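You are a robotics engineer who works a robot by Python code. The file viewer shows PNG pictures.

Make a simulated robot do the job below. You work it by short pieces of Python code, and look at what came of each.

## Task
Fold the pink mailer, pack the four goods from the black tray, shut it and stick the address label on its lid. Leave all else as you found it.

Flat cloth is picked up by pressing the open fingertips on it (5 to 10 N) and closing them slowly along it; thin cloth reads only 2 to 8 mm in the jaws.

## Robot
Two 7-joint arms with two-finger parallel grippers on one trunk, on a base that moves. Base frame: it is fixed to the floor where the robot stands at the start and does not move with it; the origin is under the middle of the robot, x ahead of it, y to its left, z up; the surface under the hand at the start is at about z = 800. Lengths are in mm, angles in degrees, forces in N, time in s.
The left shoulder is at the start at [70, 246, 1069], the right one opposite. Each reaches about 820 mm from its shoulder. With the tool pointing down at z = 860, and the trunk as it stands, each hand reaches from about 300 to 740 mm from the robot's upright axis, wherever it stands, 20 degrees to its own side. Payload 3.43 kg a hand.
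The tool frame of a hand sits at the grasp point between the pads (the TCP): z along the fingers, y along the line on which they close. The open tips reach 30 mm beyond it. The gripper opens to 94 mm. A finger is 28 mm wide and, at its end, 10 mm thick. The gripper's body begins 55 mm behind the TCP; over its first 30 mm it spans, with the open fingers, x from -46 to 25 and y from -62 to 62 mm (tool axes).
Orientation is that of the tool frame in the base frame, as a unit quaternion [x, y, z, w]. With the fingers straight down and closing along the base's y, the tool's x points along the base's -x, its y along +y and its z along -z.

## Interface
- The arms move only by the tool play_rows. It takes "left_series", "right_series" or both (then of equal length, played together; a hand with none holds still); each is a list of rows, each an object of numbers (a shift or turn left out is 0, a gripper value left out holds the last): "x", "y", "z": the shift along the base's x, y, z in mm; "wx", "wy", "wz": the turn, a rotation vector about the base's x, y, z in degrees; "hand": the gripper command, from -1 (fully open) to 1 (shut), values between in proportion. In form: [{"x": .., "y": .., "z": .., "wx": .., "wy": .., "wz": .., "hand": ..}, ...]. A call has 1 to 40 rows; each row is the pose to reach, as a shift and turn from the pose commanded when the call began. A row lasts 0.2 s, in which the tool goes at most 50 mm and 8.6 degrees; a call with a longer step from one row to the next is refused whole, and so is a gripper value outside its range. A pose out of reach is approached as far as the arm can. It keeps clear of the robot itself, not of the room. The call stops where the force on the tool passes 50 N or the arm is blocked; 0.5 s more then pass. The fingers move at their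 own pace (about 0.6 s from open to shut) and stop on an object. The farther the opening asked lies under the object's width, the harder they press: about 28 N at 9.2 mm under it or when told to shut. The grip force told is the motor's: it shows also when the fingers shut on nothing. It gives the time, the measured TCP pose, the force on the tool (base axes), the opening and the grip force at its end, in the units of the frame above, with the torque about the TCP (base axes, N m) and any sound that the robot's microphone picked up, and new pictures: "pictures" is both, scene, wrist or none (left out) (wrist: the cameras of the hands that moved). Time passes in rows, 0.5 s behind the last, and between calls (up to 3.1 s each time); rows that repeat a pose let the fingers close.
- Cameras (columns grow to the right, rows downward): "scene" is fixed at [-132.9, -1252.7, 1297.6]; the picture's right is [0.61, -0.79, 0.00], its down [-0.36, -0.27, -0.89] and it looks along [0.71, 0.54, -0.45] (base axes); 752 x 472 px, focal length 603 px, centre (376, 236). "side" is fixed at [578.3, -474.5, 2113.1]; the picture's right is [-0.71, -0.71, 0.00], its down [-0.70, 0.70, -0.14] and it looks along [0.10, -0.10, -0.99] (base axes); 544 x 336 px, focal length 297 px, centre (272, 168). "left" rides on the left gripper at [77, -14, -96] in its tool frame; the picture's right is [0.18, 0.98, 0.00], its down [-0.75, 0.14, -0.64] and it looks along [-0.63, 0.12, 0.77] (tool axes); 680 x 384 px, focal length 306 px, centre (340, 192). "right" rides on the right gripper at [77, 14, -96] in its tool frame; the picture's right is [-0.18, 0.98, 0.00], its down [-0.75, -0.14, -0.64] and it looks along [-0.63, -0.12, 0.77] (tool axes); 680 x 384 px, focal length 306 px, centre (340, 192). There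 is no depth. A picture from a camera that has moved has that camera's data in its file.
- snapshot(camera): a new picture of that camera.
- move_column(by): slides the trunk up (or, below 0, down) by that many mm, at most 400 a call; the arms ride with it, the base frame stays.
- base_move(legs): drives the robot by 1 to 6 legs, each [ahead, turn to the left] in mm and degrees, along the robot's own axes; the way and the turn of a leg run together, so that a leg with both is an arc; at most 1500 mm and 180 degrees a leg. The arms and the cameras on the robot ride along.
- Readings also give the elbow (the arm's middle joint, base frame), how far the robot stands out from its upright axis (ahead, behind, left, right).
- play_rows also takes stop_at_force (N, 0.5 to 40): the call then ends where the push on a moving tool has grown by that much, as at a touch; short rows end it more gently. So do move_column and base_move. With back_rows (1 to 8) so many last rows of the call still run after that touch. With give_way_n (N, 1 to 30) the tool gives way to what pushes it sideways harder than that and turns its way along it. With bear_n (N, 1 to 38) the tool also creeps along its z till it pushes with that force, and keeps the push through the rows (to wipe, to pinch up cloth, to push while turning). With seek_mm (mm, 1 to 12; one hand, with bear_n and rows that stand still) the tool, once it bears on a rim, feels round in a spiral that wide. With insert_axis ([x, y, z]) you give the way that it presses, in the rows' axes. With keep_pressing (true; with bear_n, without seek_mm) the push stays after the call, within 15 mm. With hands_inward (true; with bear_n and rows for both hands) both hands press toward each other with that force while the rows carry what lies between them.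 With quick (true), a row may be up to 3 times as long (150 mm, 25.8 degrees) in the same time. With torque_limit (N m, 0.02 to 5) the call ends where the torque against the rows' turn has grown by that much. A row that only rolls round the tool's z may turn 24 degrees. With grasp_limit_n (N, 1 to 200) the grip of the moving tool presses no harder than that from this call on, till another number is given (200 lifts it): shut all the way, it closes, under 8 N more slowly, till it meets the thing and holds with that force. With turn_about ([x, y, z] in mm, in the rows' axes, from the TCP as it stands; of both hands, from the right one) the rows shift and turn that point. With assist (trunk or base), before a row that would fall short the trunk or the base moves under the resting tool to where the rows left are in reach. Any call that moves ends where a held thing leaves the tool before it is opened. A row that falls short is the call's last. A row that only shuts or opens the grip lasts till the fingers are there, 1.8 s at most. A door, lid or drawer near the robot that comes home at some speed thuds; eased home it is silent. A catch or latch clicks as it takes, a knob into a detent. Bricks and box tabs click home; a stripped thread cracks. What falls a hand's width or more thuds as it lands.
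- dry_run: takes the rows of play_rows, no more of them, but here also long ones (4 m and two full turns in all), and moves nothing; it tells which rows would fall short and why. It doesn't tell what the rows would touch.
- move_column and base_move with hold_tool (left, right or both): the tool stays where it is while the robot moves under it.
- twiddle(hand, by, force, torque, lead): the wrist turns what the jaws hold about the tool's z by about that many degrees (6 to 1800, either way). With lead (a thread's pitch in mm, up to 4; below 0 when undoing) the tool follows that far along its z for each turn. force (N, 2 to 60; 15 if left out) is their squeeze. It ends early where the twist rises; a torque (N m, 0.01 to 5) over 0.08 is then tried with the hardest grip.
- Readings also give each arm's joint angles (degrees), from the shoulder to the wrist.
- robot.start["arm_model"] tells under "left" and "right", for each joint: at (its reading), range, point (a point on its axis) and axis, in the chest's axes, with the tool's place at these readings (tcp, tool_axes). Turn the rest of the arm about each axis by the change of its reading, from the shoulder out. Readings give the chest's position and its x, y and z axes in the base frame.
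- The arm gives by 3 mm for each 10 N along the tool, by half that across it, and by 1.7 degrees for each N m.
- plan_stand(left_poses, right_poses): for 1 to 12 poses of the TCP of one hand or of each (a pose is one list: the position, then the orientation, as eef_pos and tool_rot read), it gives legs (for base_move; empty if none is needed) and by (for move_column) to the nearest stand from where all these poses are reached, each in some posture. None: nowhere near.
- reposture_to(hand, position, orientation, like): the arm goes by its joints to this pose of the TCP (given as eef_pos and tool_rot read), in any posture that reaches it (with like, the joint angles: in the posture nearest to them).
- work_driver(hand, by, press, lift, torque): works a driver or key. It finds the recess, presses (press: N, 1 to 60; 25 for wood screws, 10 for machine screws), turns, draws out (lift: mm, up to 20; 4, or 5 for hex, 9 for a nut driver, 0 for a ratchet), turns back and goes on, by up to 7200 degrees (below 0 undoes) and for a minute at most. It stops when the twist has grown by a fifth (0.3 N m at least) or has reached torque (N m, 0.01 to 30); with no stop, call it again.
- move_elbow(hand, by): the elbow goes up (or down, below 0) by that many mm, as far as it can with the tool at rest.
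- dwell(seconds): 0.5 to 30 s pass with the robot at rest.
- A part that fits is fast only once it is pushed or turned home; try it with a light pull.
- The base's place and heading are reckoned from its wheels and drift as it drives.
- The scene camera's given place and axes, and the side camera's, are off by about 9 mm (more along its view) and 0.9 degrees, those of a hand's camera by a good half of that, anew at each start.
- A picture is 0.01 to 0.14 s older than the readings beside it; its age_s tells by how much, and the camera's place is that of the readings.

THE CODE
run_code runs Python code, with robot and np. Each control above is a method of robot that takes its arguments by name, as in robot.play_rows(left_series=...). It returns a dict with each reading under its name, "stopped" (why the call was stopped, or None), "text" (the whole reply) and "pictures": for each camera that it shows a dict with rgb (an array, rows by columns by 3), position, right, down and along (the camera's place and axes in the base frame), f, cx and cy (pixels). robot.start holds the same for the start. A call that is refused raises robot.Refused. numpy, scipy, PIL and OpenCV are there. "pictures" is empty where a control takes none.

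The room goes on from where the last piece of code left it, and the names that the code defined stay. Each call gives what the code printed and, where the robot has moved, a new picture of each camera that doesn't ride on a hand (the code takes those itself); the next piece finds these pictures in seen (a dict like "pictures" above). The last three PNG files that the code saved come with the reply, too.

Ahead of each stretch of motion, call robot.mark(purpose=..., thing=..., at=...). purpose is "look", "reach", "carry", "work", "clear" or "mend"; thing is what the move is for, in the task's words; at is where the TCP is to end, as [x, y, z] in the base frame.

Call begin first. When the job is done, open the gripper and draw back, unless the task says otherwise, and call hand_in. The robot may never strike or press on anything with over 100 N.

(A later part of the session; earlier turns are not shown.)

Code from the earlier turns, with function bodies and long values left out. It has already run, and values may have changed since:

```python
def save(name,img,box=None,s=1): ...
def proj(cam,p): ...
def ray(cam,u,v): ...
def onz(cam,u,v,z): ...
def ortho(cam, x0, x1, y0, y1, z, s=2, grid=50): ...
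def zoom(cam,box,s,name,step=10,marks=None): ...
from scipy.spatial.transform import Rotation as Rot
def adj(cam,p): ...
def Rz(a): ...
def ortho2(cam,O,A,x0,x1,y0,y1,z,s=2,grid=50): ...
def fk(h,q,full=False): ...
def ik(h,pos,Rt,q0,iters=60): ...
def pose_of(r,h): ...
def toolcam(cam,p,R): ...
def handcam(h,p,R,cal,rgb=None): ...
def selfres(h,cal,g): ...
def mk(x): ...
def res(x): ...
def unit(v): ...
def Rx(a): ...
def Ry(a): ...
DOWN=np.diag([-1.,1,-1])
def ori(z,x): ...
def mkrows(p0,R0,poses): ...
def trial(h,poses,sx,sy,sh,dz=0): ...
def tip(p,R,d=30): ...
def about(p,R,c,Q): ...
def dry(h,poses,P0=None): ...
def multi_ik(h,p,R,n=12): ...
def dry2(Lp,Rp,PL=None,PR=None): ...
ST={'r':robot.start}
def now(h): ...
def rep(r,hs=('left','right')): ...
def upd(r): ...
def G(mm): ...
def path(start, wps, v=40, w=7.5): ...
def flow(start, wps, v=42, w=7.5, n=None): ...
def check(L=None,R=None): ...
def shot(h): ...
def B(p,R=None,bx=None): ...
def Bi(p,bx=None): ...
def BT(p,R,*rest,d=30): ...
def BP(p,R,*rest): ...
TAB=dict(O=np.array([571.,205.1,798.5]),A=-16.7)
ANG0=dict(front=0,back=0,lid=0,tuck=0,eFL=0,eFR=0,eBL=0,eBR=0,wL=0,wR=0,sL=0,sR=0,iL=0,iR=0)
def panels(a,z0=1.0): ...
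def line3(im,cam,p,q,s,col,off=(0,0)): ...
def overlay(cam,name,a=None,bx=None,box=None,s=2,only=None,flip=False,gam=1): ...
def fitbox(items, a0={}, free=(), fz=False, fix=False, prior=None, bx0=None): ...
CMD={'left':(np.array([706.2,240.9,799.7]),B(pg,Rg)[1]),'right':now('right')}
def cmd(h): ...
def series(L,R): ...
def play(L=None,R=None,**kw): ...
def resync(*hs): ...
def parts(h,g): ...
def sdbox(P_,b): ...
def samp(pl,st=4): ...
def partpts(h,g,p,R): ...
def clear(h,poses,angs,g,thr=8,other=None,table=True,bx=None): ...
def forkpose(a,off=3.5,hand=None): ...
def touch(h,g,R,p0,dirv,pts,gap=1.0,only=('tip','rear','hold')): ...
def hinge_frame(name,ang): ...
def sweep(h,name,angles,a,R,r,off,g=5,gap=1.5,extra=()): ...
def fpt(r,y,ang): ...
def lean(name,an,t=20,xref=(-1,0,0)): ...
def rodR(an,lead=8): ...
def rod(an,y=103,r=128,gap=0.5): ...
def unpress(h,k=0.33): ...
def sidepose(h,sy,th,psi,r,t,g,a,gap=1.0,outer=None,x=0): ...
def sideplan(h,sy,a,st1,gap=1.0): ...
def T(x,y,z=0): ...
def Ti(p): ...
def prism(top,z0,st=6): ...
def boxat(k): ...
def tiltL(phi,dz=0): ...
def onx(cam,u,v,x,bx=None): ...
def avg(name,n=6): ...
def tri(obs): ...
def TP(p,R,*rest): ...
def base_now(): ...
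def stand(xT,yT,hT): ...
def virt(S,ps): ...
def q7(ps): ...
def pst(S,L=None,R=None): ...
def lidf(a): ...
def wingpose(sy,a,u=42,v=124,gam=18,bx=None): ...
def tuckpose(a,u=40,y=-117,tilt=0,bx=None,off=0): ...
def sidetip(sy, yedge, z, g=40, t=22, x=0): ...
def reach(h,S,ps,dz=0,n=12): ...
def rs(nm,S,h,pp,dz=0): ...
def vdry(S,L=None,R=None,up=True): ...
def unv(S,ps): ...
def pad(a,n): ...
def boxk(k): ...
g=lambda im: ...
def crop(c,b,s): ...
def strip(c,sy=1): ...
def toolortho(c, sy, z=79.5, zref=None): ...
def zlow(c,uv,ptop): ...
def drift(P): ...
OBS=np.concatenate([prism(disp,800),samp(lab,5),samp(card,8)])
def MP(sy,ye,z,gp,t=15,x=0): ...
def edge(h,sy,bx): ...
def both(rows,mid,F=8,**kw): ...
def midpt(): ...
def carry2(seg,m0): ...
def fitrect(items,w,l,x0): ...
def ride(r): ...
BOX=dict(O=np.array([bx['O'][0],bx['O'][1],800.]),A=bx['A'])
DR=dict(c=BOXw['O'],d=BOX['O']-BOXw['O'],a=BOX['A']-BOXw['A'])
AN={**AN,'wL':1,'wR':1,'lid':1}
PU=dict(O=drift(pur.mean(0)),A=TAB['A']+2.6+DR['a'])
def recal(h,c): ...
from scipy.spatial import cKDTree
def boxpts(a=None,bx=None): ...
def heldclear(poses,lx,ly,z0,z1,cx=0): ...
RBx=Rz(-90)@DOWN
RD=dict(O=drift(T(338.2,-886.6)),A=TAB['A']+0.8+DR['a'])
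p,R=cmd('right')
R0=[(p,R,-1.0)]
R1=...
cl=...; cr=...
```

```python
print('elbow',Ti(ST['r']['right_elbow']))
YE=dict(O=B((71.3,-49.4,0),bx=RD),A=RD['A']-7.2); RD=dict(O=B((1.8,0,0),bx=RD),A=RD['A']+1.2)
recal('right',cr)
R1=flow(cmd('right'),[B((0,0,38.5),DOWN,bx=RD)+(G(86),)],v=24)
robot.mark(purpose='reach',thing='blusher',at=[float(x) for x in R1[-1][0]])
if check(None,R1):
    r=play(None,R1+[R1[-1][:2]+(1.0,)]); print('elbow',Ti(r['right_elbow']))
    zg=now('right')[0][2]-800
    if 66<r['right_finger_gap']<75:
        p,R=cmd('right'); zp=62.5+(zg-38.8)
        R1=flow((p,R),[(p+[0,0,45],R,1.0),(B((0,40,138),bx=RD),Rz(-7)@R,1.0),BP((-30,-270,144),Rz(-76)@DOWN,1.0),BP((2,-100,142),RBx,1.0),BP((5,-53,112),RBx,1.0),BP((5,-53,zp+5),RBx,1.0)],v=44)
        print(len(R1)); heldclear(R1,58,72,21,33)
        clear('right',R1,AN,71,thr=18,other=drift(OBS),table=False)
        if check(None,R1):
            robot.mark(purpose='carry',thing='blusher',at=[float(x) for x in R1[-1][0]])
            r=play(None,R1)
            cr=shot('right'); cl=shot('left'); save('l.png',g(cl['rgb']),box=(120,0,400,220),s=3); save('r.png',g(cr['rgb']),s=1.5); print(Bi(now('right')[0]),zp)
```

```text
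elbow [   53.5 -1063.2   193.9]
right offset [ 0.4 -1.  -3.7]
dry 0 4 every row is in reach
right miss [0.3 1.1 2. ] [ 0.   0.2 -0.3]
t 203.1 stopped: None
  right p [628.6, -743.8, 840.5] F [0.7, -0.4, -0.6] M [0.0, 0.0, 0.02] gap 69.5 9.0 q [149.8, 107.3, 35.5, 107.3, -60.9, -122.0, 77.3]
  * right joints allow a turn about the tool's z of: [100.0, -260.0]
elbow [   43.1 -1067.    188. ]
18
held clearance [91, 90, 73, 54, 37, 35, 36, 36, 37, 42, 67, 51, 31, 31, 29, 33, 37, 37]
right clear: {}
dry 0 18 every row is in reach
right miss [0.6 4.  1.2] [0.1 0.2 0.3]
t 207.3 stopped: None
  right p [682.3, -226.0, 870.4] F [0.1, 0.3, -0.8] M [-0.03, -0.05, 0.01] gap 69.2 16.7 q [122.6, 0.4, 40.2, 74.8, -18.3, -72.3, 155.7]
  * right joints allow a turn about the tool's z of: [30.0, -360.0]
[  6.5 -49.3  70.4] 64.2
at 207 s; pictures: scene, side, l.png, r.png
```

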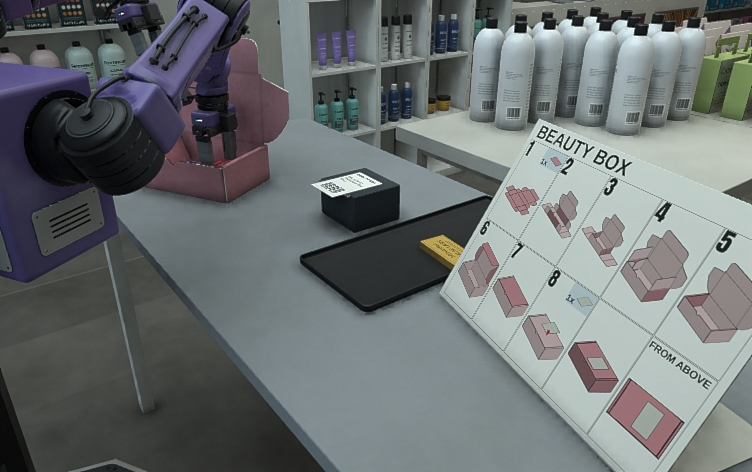

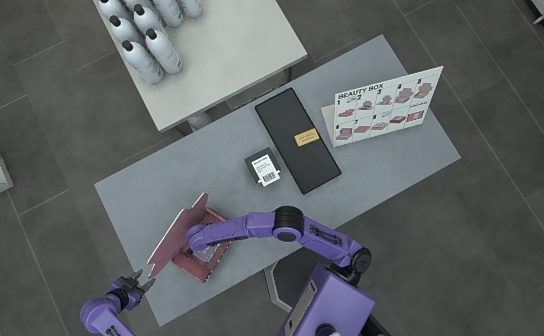

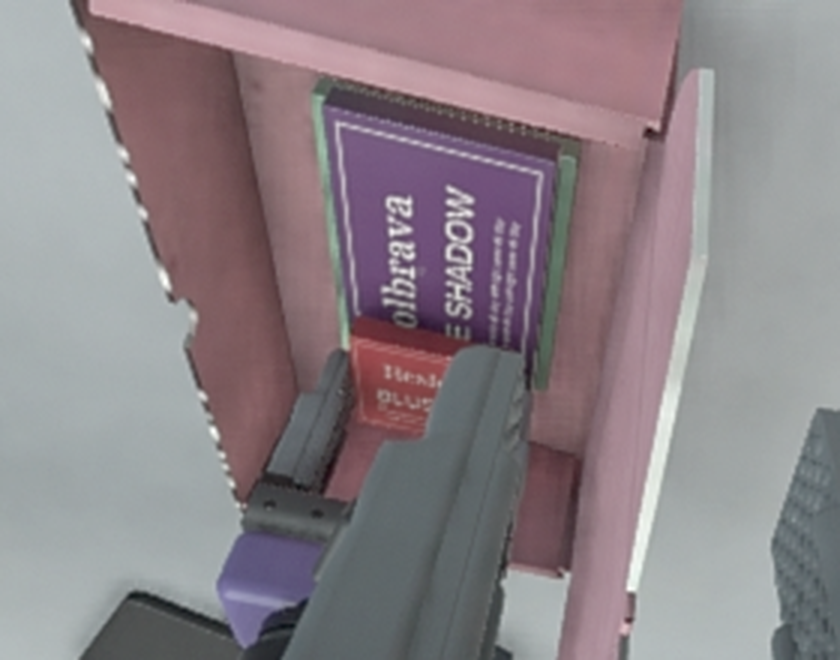

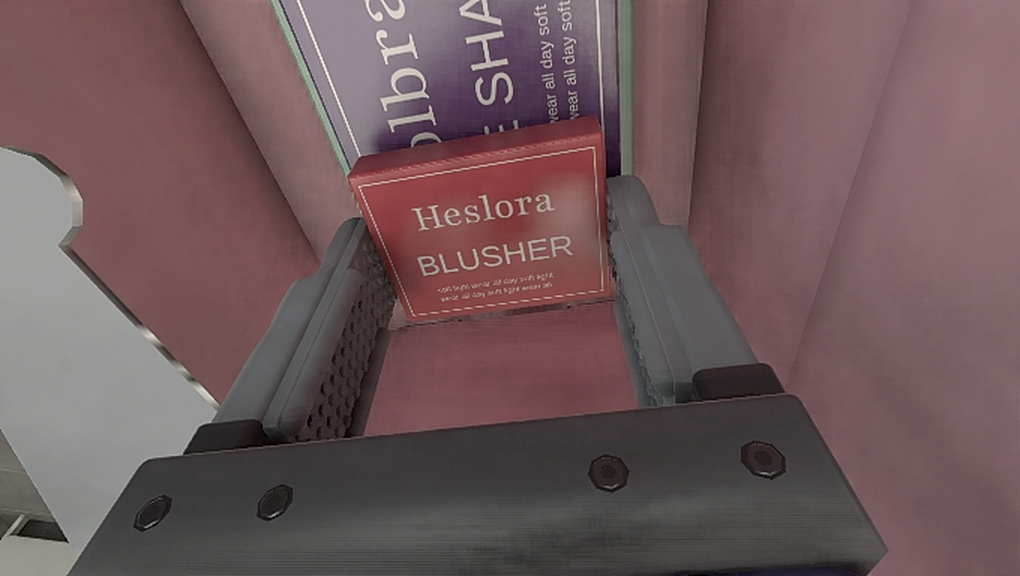

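```python
p,R=cmd('right')
r=play(None,[(p-[0,0,d],R,1.0) for d in (3,6,9,12)],stop_at_force=3)
print(Bi(now('right')[0]))
p,R=cmd('right')
R0=[(p,R,G(84))]
R1=flow((p,R),[(p+[0,0,40],R,G(84)),(p+[0,0,78],R,G(84)),BP((-15,-260,146),Rz(-98)@DOWN,G(72)),BP((-70,-480,140),Rz(-116)@DOWN,G(72)),B((0,3,85),RBx,bx=YE)+(G(72),)],v=46)
clear('right',R1,AN,84,thr=30,other=drift(OBS),table=False); print(len(R1))
if check(None,R0+R1):
    robot.mark(purpose='reach',thing='false lashes (after letting go of the blusher)',at=[float(x) for x in R1[-1][0]])
    r=play(None,R0+R1); print('elbow',Ti(r['right_elbow']))
    cr=avg('right',2); cl=shot('left'); save('l.png',g(cl['rgb']),box=(120,0,400,220),s=3)
    save('o.png',g(ortho2(cr,YE['O'],YE['A'],-70,70,-130,100,15,s=3.5,grid=10)))
```

```text
right miss [-1.4  2.2  7.9] [0.3 0.  0.3]
t 208.7 stopped: stopped in row 4 (right hand): the force on the tool changed by as much as was asked; the commanded pose now lies on the row's line, as far along as the tool got
  right p [680.3, -227.8, 865.1] F [-0.1, -0.3, 1.8] M [0.03, 0.02, 0.04] gap 69.2 16.6 q [122.2, 0.2, 39.7, 75.0, -18.5, -71.2, 155.3]
  * right joints allow a turn about the tool's z of: [30.0, -360.0]
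  * stopped in row 4 (right hand): the force on the tool changed by as much as was asked; the commanded pose now lies on the row's line, as far along as the tool got
[  4.1 -50.6  65.1]
right clear: {('tip+', 'back'): (27.0, 0), ('rear+', 'back'): (24.4, 0), ('tip+', 'lid'): (28.3, 0), ('rear+', 'lid'): (22.8, 0), ('hold+', 'lid'): (23.4, 0), ('body', 'lid'): (24.8, 0), ('body', 'tuck'): (29.1, 2), ('rear+', 'wR'): (28.5, 5), ('hold+', 'wR'): (29.1, 5)}
21
dry 0 22 every row is in reach
right miss [-0.1 -2.1  0. ] [-0.1  0.1 -0.3]
t 214.0 stopped: None
  right p [682.2, -811.2, 885.0] F [-0.2, 0.8, 0.5] M [-0.02, -0.01, -0.01] gap 71.3 0.0 q [161.6, 48.3, -22.6, 86.0, -19.7, -69.0, 124.8]
  * right joints allow a turn about the tool's z of: [90.0, -310.0]
elbow [ 101.3 -966.4  427.3]
at 214 s; pictures: scene, side, l.png, o.png
```

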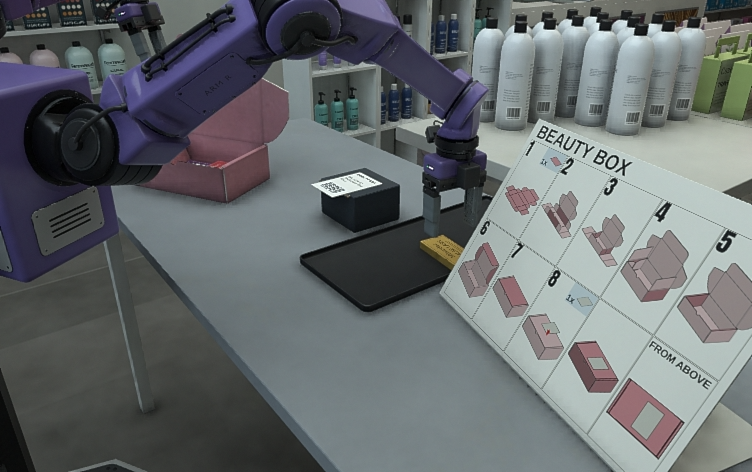

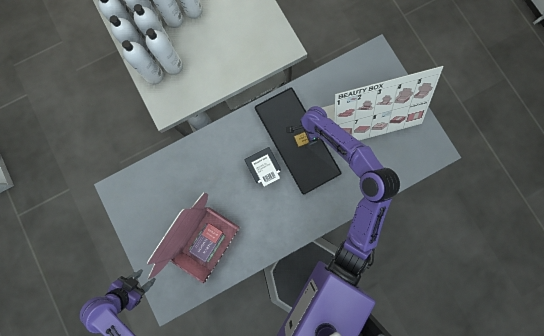

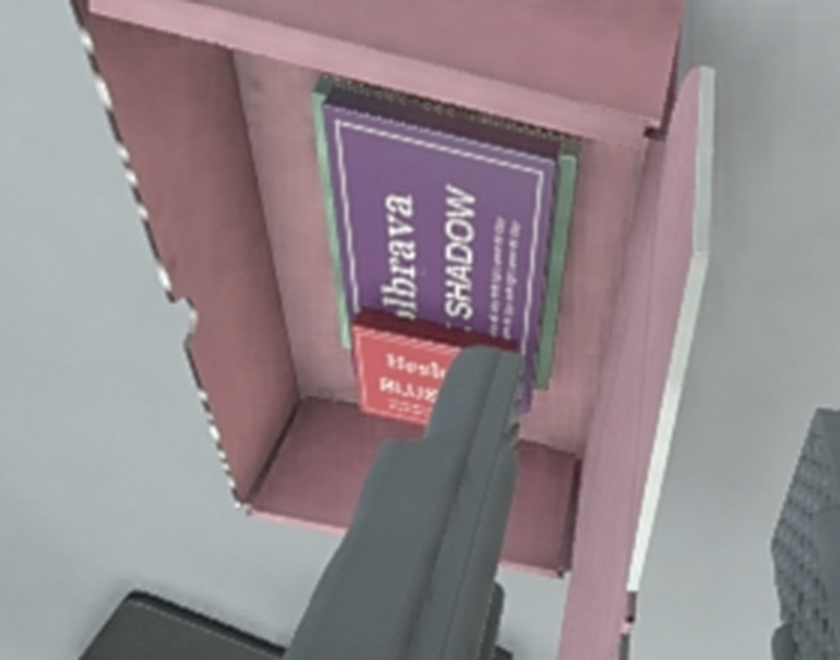

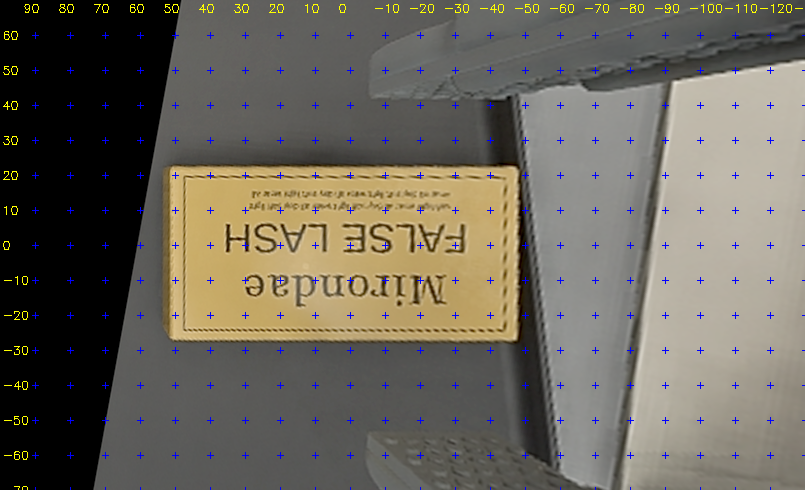

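```python
YE=dict(O=B((-2.3,2,0),bx=YE),A=YE['A'])
R1=flow(cmd('right'),[B((0,1.5,39),RBx,bx=YE)+(G(70),)],v=22)
robot.mark(purpose='reach',thing='false lashes',at=[float(x) for x in R1[-1][0]])
if check(None,R1):
    r=play(None,R1+[R1[-1][:2]+(1.0,)])
    zg=now('right')[0][2]-800; print(Bi(now('right')[0],YE))
    if 46<r['right_finger_gap']<55:
        p,R=cmd('right'); zp=63.5+(zg-40.5)
        R1=flow((p,R),[(p+[0,0,45],R,1.0),(B((-8,50,140),bx=YE),Rz(3)@R,1.0),BP((-20,-270,144),Rz(-98)@DOWN,1.0),BP((2,-30,142),RBx,1.0),BP((5,33,112),RBx,1.0),BP((5,33,zp+4),RBx,1.0)],v=44)
        print(len(R1)); heldclear(R1,101,52,21,33)
        clear('right',R1,AN,51,thr=22,other=np.r_[drift(OBS),partpts('left',44,*now('left'))],table=False)
        if check(None,R1):
            robot.mark(purpose='carry',thing='false lashes',at=[float(x) for x in R1[-1][0]])
            r=play(None,R1)
            cr=shot('right'); cl=shot('left'); save('l.png',g(cl['rgb']),box=(120,0,400,220),s=3); save('r.png',g(cr['rgb']),s=1.5); print(Bi(now('right')[0]),zp)
```

```text
dry 0 4 every row is in reach
right miss [ 1.3 -2.3  0.1] [-0.2  0.  -0.4]
t 216.7 stopped: None
  right p [681.6, -810.0, 839.1] F [-1.1, -0.4, 0.0] M [0.02, 0.0, 0.01] gap 48.8 16.9 q [155.3, 50.3, -21.3, 86.2, -22.2, -62.0, 122.9]
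  * right joints allow a turn about the tool's z of: [90.0, -310.0]
[ 2.1 -0.1 39.1]
22
held clearance [56, 53, 72, 79, 57, 38, 36, 36, 37, 37, 37, 41, 57, 33, 32, 31, 31, 45, 55, 38, 36, 36]
right clear: {}
dry 0 22 every row is in reach
right miss [-0.7  1.4  0.1] [-0.4  0.  -0.4]
t 221.8 stopped: None
  right p [663.0, -144.4, 866.2] F [0.5, -1.1, -0.5] M [0.01, -0.03, -0.03] gap 48.3 16.0 q [121.8, -20.7, 28.5, 58.0, 5.1, -75.2, 151.7]
  * right joints allow a turn about the tool's z of: [0.0, -360.0]
[ 4.6 34.6 66.2] 62.10000000000002
at 222 s; pictures: scene, side, l.png, r.png
```

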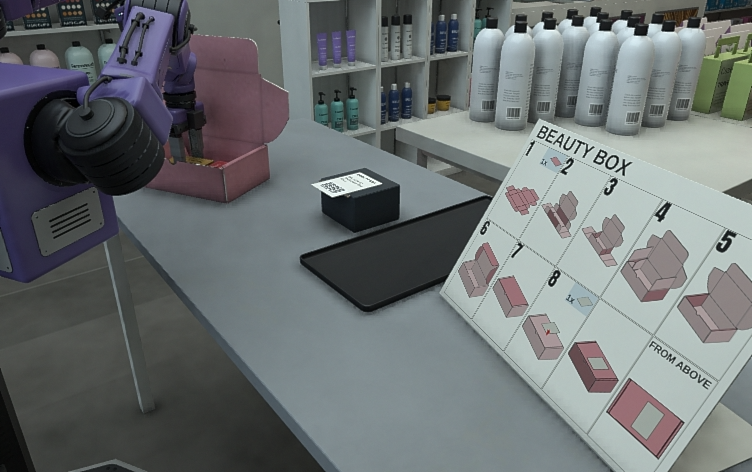

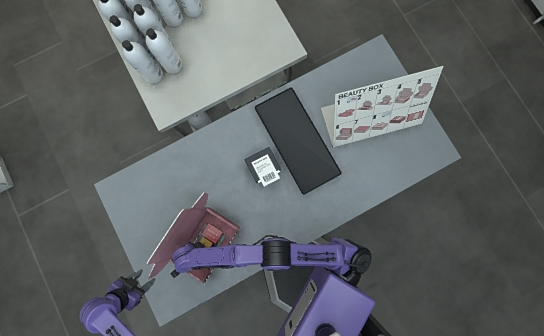

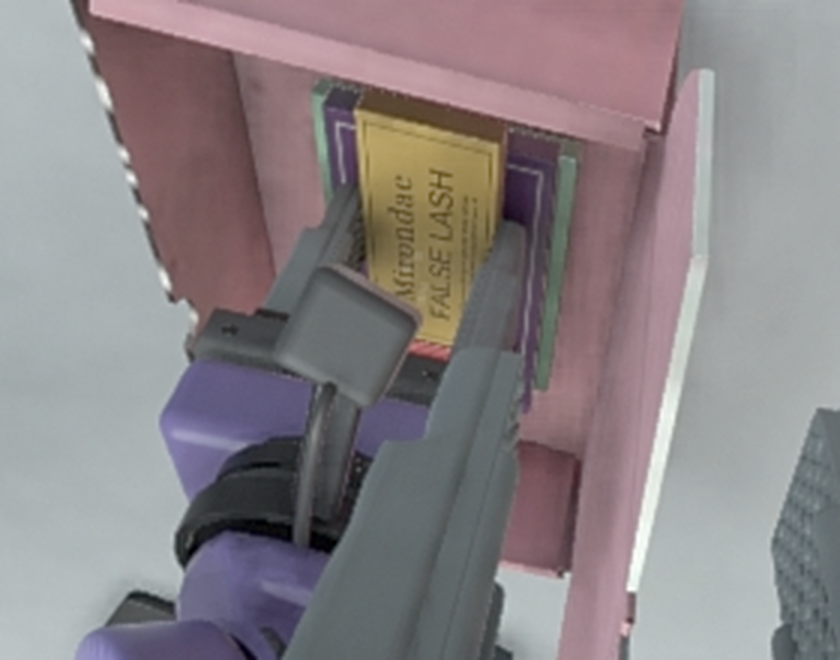

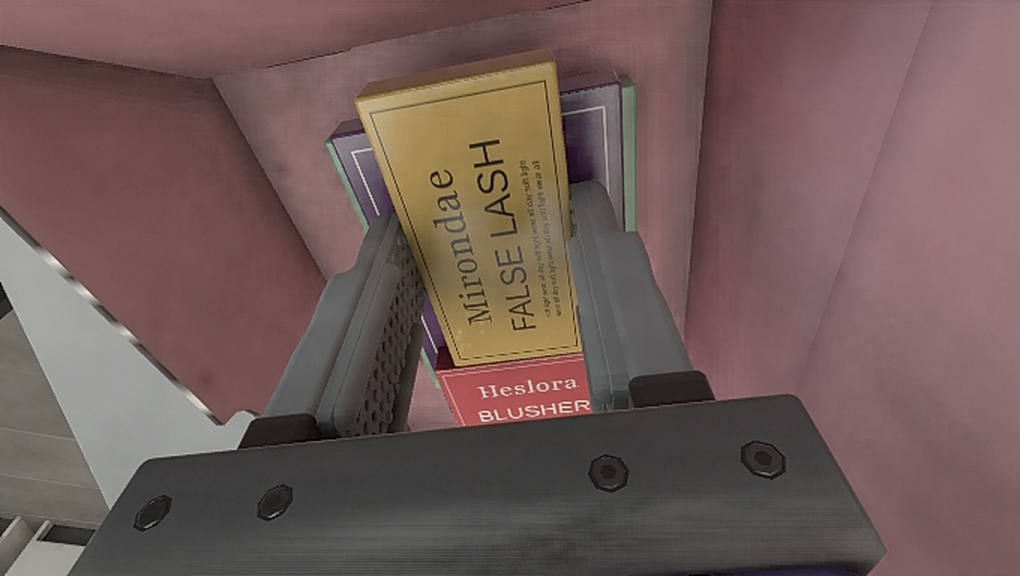

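```python
def tuckpose(a,sy=-1,u=40,y=117,tilt=0,cam=-1,back=0,bx=None,off=0):
    H,ev,en=lidf(a); th=np.radians(a['tuck']); d=ev*np.cos(th)+en*np.sin(th); n=en*np.cos(th)-ev*np.sin(th); t=np.radians(tilt)
    z=np.array([0,-sy,0.])*np.cos(t)+d*np.sin(t)
    return B(H+ev*155+d*u+n*off+[0,sy*y,0]-z*back,ori(z,cam*d),bx=bx)
def backoff(ps,d): return (ps[0]-ps[1][:,2]*d,ps[1])
def slerpP(a,b,s): return (a[0]+(b[0]-a[0])*s,Rot.from_rotvec(Rot.from_matrix(b[1]@a[1].T).as_rotvec()*s).as_matrix()@a[1])
As=[{**AN,'wL':w,'wR':w,'lid':l} for w,l in [(1,1),(45,1),(92,1),(92,30),(92,61)]]
Lw_=[wingpose(1,a) for a in As]; Rw_=[wingpose(-1,a) for a in As]
pre=[BP((0,0,150),RBx),BP((0,-80,190),DOWN),BP((30,-170,250),Rx(17)@Rz(70)@DOWN),backoff(Rw_[0],62)]
At=[{**As[-1],'tuck':t,'lid':l} for t,l in [(0,56),(33,56),(66,56),(96,58),(96,72)]]
for cam,tilt in [(-1,0),(1,25),(-1,20),(1,15)]:
    tp=[tuckpose(a,tilt=tilt,cam=cam) for a in At]; e=backoff(Rw_[-1],65); s=backoff(tp[0],50)
    for nm,mids in [('direct',[]),('viaDown',[BP((-110,-190,200),Rx(35)@Ry(-20)@Rz(0)@DOWN)])]:
        RR=pre+Rw_+[e]+mids+[s]+tp
        LL=[cmd('left')]*len(pre)+Lw_+[backoff(Lw_[-1],65)]
        t=robot.dry_run(**series(LL,RR))['text']; print(cam,tilt,nm,len(RR),t[:330])
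```

```text
-1 0 direct 16 left hand would fall short: row 10, 11, 12, 13, 14, 15, 16 (row 10: joint 4 at its end (1 is at the shoulder); short by 19.0 mm and 0.0 degrees; the last pose is in reach with the trunk moved by 50.0 mm; with assist the robot looks for a place from which the rows are in reach)
right hand would fall short: row 11, 12, 13, 14, 15,
-1 0 viaDown 17 left hand would fall short: row 10, 11, 12, 13, 14, 15, 16, 17 (row 10: joint 4 at its end (1 is at the shoulder); short by 19.0 mm and 0.0 degrees; the last pose is in reach with the trunk moved by 50.0 mm; with assist the robot looks for a place from which the rows are in reach)
right hand would fall short: row 11, 12, 13, 14 
1 25 direct 16 left hand would fall short: row 10, 11, 12, 13, 14, 15, 16 (row 10: joint 4 at its end (1 is at the shoulder); short by 19.0 mm and 0.0 degrees; the last pose is in reach with the trunk moved by 50.0 mm; with assist the robot looks for a place from which the rows are in reach)
1 25 viaDown 17 left hand would fall short: row 10, 11, 12, 13, 14, 15, 16, 17 (row 10: joint 4 at its end (1 is at the shoulder); short by 19.0 mm and 0.0 degrees; the last pose is in reach with the trunk moved by 50.0 mm; with assist the robot looks for a place from which the rows are in reach)
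right hand would fall short: row 11, 12 (row 11:
-1 20 direct 16 left hand would fall short: row 10, 11, 12, 13, 14, 15, 16 (row 10: joint 4 at its end (1 is at the shoulder); short by 19.0 mm and 0.0 degrees; the last pose is in reach with the trunk moved by 50.0 mm; with assist the robot looks for a place from which the rows are in reach)
right hand would fall short: row 11, 12, 13, 14, 15,
-1 20 viaDown 17 left hand would fall short: row 10, 11, 12, 13, 14, 15, 16, 17 (row 10: joint 4 at its end (1 is at the shoulder); short by 19.0 mm and 0.0 degrees; the last pose is in reach with the trunk moved by 50.0 mm; with assist the robot looks for a place from which the rows are in reach)
right hand would fall short: row 11, 12, 13, 14 
1 15 direct 16 left hand would fall short: row 10, 11, 12, 13, 14, 15, 16 (row 10: joint 4 at its end (1 is at the shoulder); short by 19.0 mm and 0.0 degrees; the last pose is in reach with the trunk moved by 50.0 mm; with assist the robot looks for a place from which the rows are in reach)
1 15 viaDown 17 left hand would fall short: row 10, 11, 12, 13, 14, 15, 16, 17 (row 10: joint 4 at its end (1 is at the shoulder); short by 19.0 mm and 0.0 degrees; the last pose is in reach with the trunk moved by 50.0 mm; with assist the robot looks for a place from which the rows are in reach)
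right hand would fall short: row 11, 12 (row 11:
at 222 s; pictures: scene, side
```

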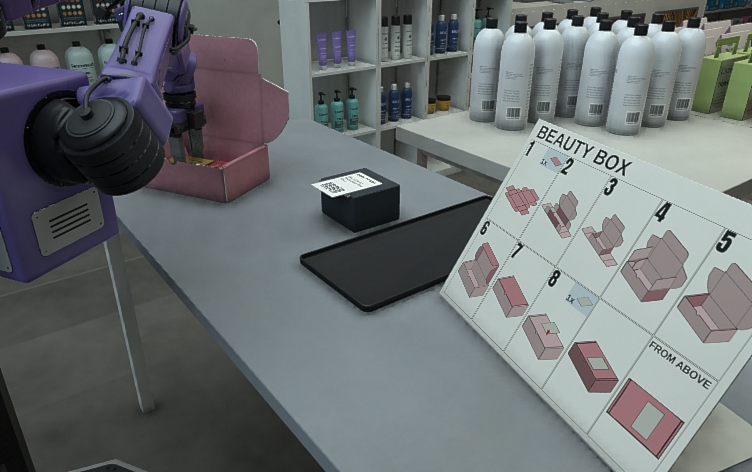

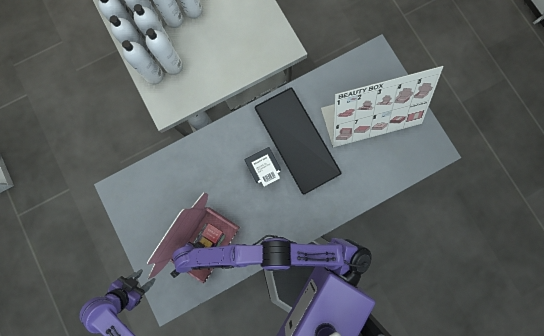

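```python
p,R=cmd('right')
r=play(None,[(p-[0,0,d],R,1.0) for d in (2.5,5,7.5,10)],stop_at_force=3)
print(Bi(now('right')[0]))
p,R=cmd('right')
robot.mark(purpose='clear',thing='false lashes',at=[float(x) for x in p+[0,0,85]])
r=play(None,[(p,R,G(66))],grasp_limit_n=200)
r=ride(robot.move_column(by=85))
cr=shot('right'); cl=avg('left',3); sc=avg('scene',3); sd=avg('side',3)
overlay(cl,'l.png',AN,s=2); overlay(cr,'r.png',AN,s=2)
print(r['chest position'],Bi(now('left')[0]),Bi(now('right')[0]))
```

```text
right miss [1.5 0.4 7.2] [-0.3  0.1 -0.3]
t 223.1 stopped: stopped in row 4 (right hand): the force on the tool changed by as much as was asked; the commanded pose now lies on the row's line, as far along as the tool got
  right p [665.2, -145.4, 863.3] F [-0.5, -1.4, 0.8] M [0.02, -0.04, 0.0] gap 48.5 15.9 q [120.7, -19.7, 29.8, 57.9, 2.7, -75.1, 152.4]
  * right joints allow a turn about the tool's z of: [0.0, -360.0]
  * stopped in row 4 (right hand): the force on the tool changed by as much as was asked; the commanded pose now lies on the row's line, as far along as the tool got
[ 6.5 33.1 63.3]
right miss [-0.3 -1.3  1.1] [0. 0. 0.]
t 223.6 stopped: None
  right p [664.9, -146.7, 864.4] F [0.2, -0.1, -0.9] M [0.01, -0.02, -0.01] gap 66.3 0.1 q [121.0, -19.6, 29.8, 58.3, 2.7, -74.8, 152.4]
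  * right joints allow a turn about the tool's z of: [0.0, -360.0]
t 225.3 stopped: None
  left p [720.1, 10.3, 1143.7] F [0.5, 0.0, -0.3] M [0.01, 0.0, 0.02] gap 44.3 0.2 q [114.2, 20.0, 69.1, 37.7, -6.8, -120.8, -29.3]
  right p [666.0, -146.1, 948.1] F [-0.1, 0.6, 0.6] M [0.03, -0.01, -0.01] gap 66.3 0.0 q [121.1, -19.6, 29.8, 58.1, 2.9, -75.2, 152.4]
[135.5, -327.1, 1145.6] [ 92.6 174.  343.7] [  7.2  32.3 148.1]
at 225 s; pictures: scene, side, l.png, r.png
```

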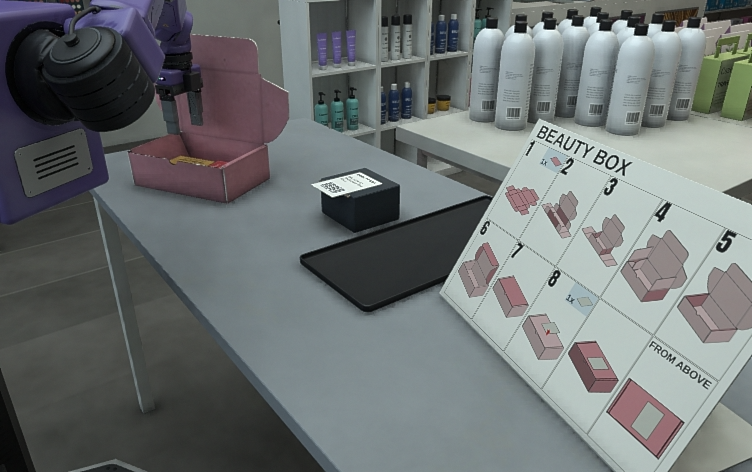

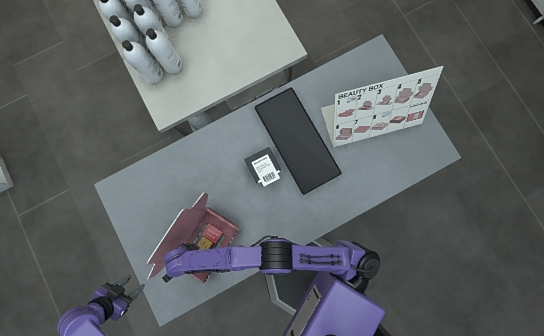

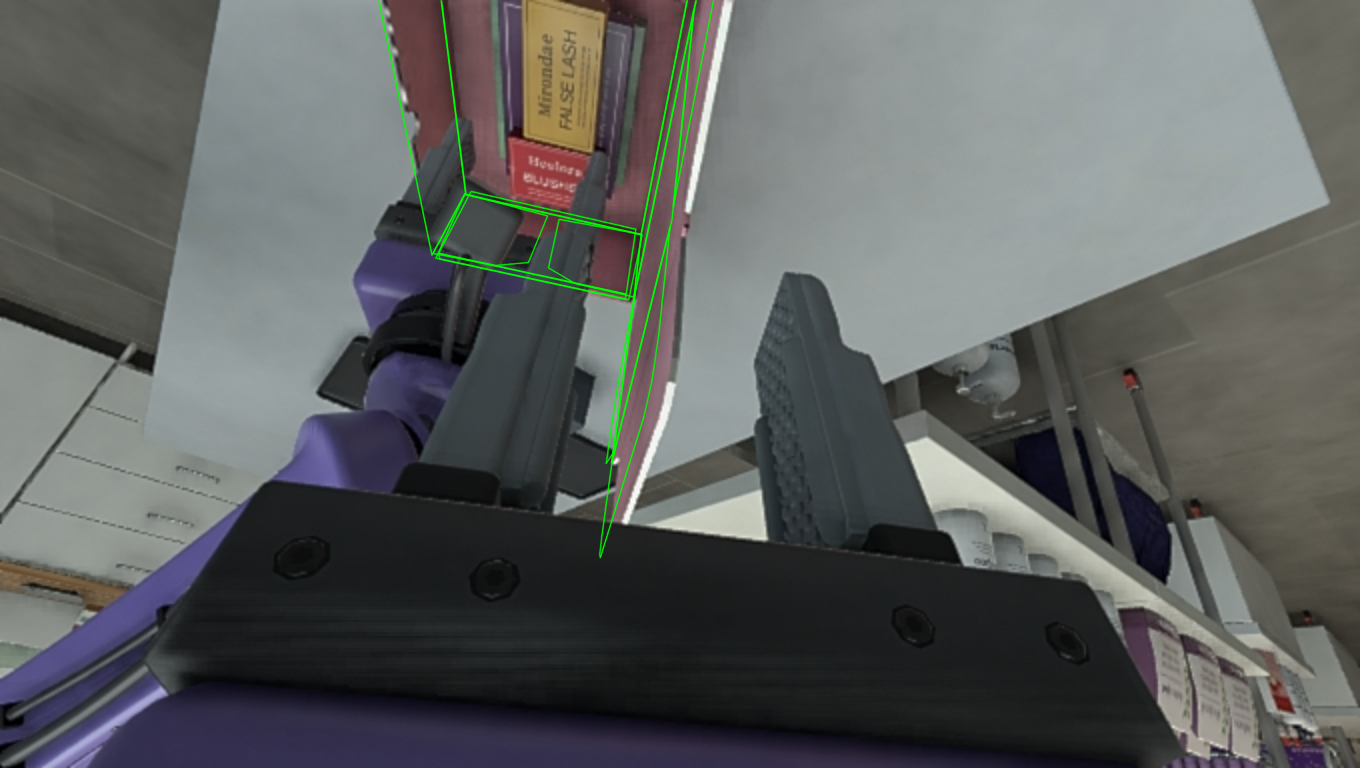

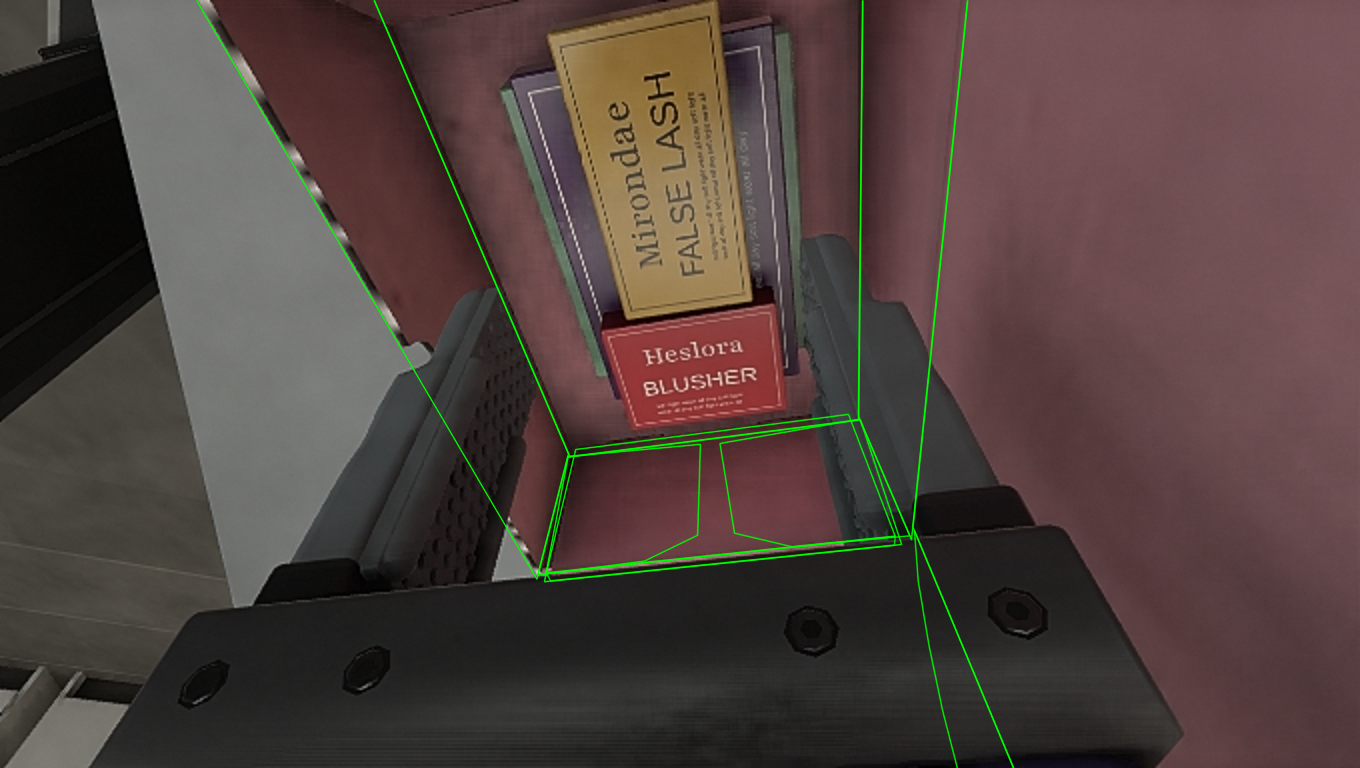

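```python
import inspect
cS=avg('scene',4); cD=avg('side',4); cL=avg('left',4); cR=avg('right',4)
overlay(cL,'l.png',AN,s=2)
overlay(cR,'r.png',AN,s=2)
overlay(cS,'s.png',None,s=2)
rep(ST['r'])
```

```text
t 225.3 stopped: None
  left p [720.1, 10.3, 1143.7] F [0.5, 0.0, -0.3] M [0.01, 0.0, 0.02] gap 44.3 0.2 q [114.2, 20.0, 69.1, 37.7, -6.8, -120.8, -29.3]
  right p [666.0, -146.1, 948.1] F [-0.1, 0.6, 0.6] M [0.03, -0.01, -0.01] gap 66.3 0.0 q [121.1, -19.6, 29.8, 58.1, 2.9, -75.2, 152.4]
at 225 s; pictures: l.png, r.png, s.png
```

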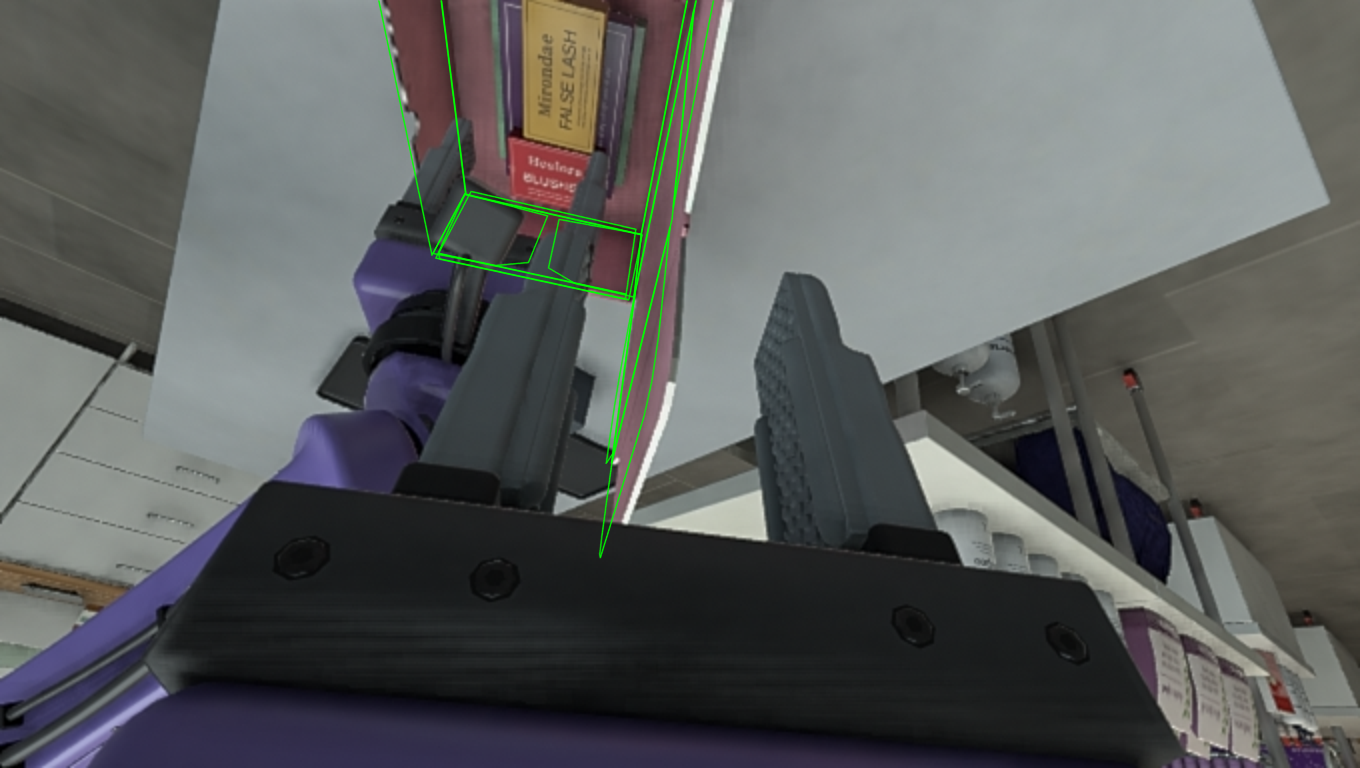

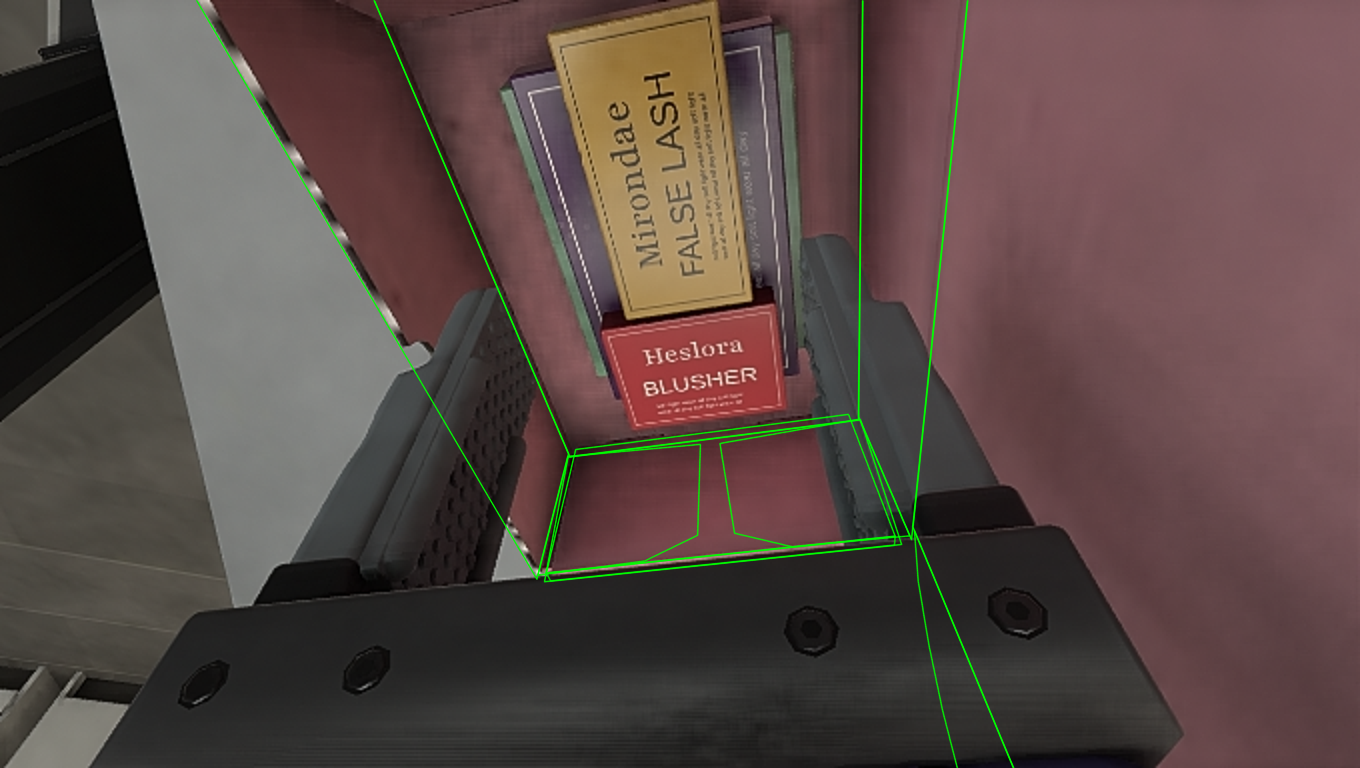

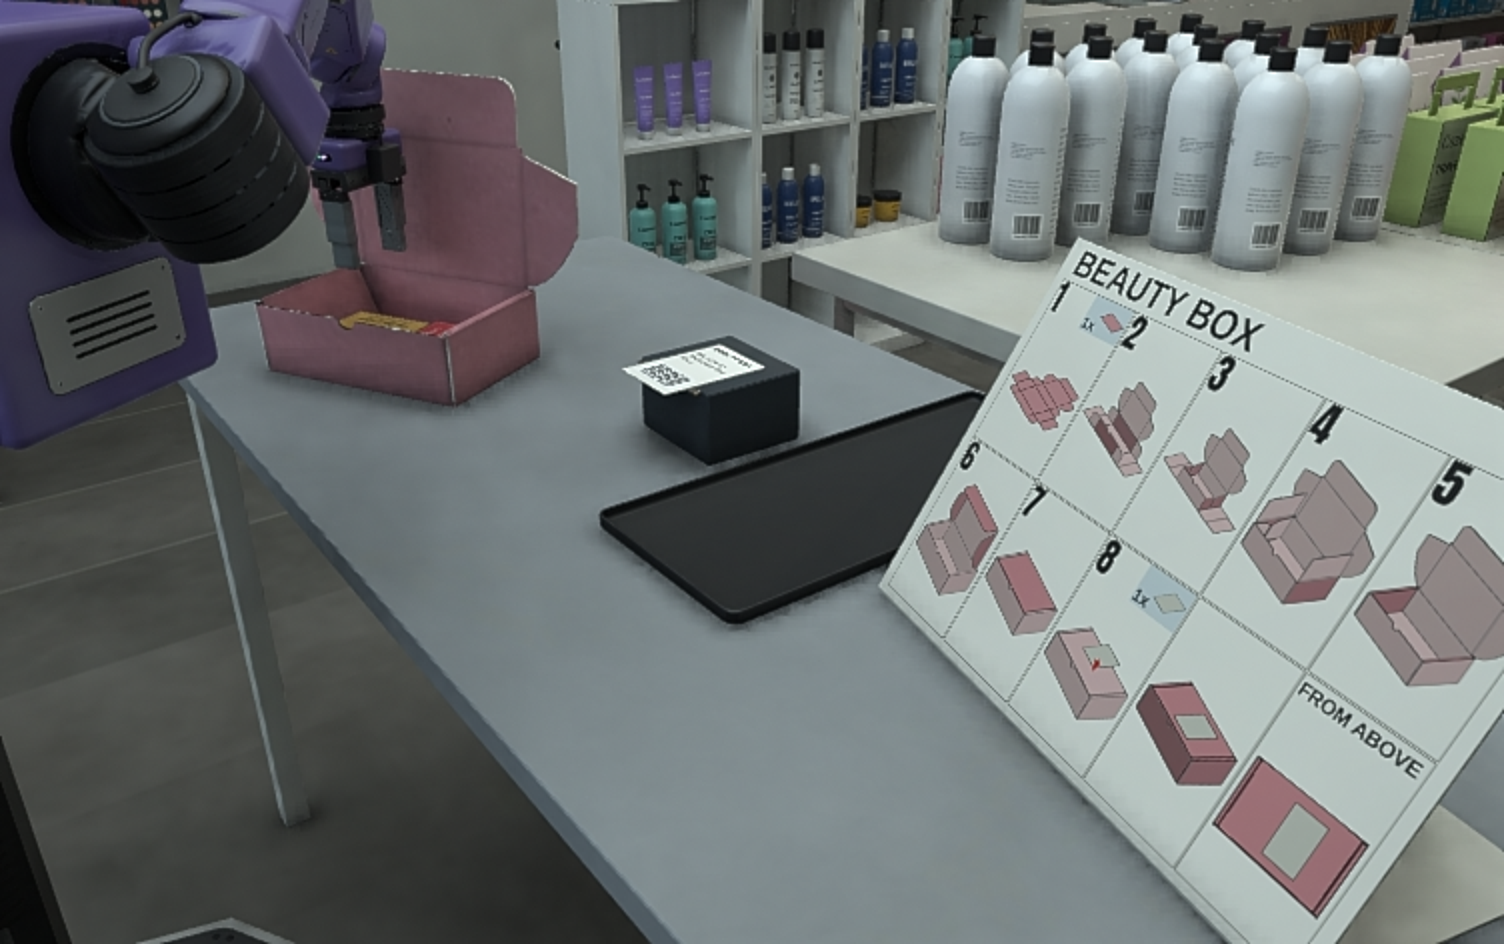

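```python
AN['lid']=0.0; AN['tuck']=AN.get('tuck',0)
print(ANG0)
wR0=wingpose(-1,AN)
R=flow(cmd('right'),[BP((0,-80,190),DOWN,G(50)),BP((30,-170,250),Rx(17)@Rz(70)@DOWN,G(44)),backoff(wR0,62)+(G(44),)])
print(len(R)); check(None,R)
clear('right',R,AN,60,thr=15,other=partpts('left',44,*cmd('left')))
for p in R: print(np.round(Bi(p[0])),end=' ')
```

```text
{'front': 0, 'back': 0, 'lid': 0, 'tuck': 0, 'eFL': 0, 'eFR': 0, 'eBL': 0, 'eBR': 0, 'wL': 0, 'wR': 0, 'sL': 0, 'sR': 0, 'iL': 0, 'iR': 0}
29
dry 0 29 every row is in reach
right clear: {}
[  5.  27. 146.] [  4.  21. 148.] [  3.  15. 150.] [  2.   7. 152.] [  1.   0. 155.] [  1.  -8. 158.] [  0. -15. 161.] [ -0. -24. 164.] [ -1. -32. 167.] [ -1. -41. 171.] [ -1. -49. 175.] [ -1. -58. 179.] [ -0. -67. 183.] [ -0. -75. 188.] [  0. -84. 192.] [  0. -94. 197.] [   1. -105.  203.] [   2. -116.  209.] [   3. -127.  215.] [   5. -137.  222.] [   8. -147.  228.] [  11. -155.  234.] [  16. -161.  239.] [  21. -166.  244.] [  28. -169.  249.] [  37. -171.  252.] [  54. -173.  256.] [  75. -174.  259.] [  95. -175.  261.]
at 225 s; pictures: scene, side
```

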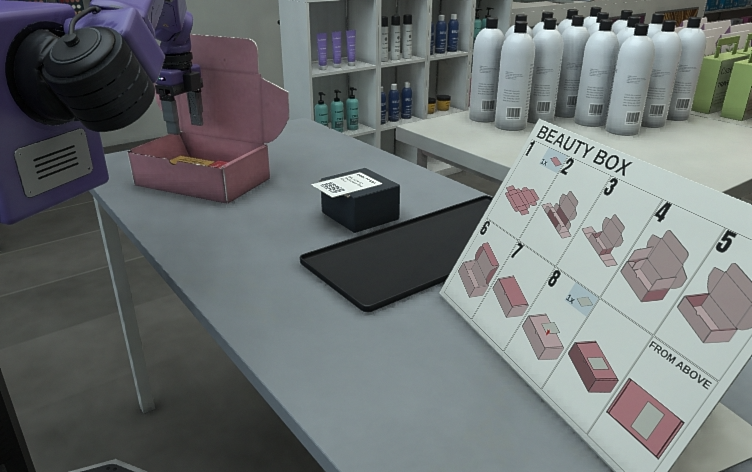

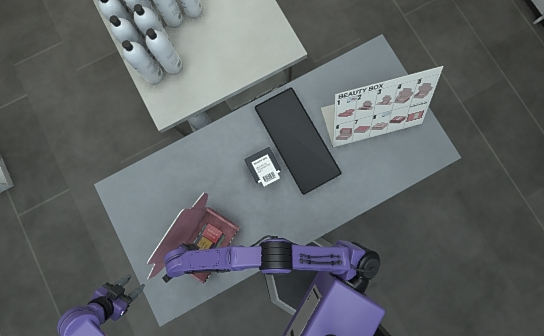

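```python
wL0=wingpose(1,AN)
Lp=flow(cmd('left'),[backoff(wL0,62)+(G(44),)],n=12)
Lp=[cmd('left')+(G(44),)]*(len(R)-len(Lp))+Lp
print(check(Lp,R))
robot.mark(purpose='reach',thing='lid wings of the pink mailer',at=[float(x) for x in R[-1][0]])
r=play(Lp,R)
cL=avg('left',4); cR=avg('right',4)
overlay(cL,'l.png',AN,s=2); overlay(cR,'r.png',AN,s=2)
```

```text
dry 29 29 every row is in reach
True
left miss [-1.4 -1.   2.7] [-0.3  0.   0.1]
right miss [-2.8 -2.   2.3] [-0.   0.2  0. ]
t 231.7 stopped: None
  left p [720.5, 10.9, 1064.2] F [-0.3, -0.3, -0.3] M [0.02, 0.0, 0.01] gap 44.3 0.0 q [109.1, 24.2, 66.3, 46.6, -14.1, -107.4, -36.0]
  right p [792.1, -332.7, 1063.8] F [0.2, 0.2, 0.0] M [0.0, 0.04, -0.04] gap 44.2 0.1 q [108.1, 22.3, 70.5, 50.4, -18.7, -104.7, -29.5]
  * left joints allow a turn about the tool's z of: [150.0, -230.0]
  * right joints allow a turn about the tool's z of: [230.0, -160.0]
at 232 s; pictures: scene, side, l.png, r.png
```

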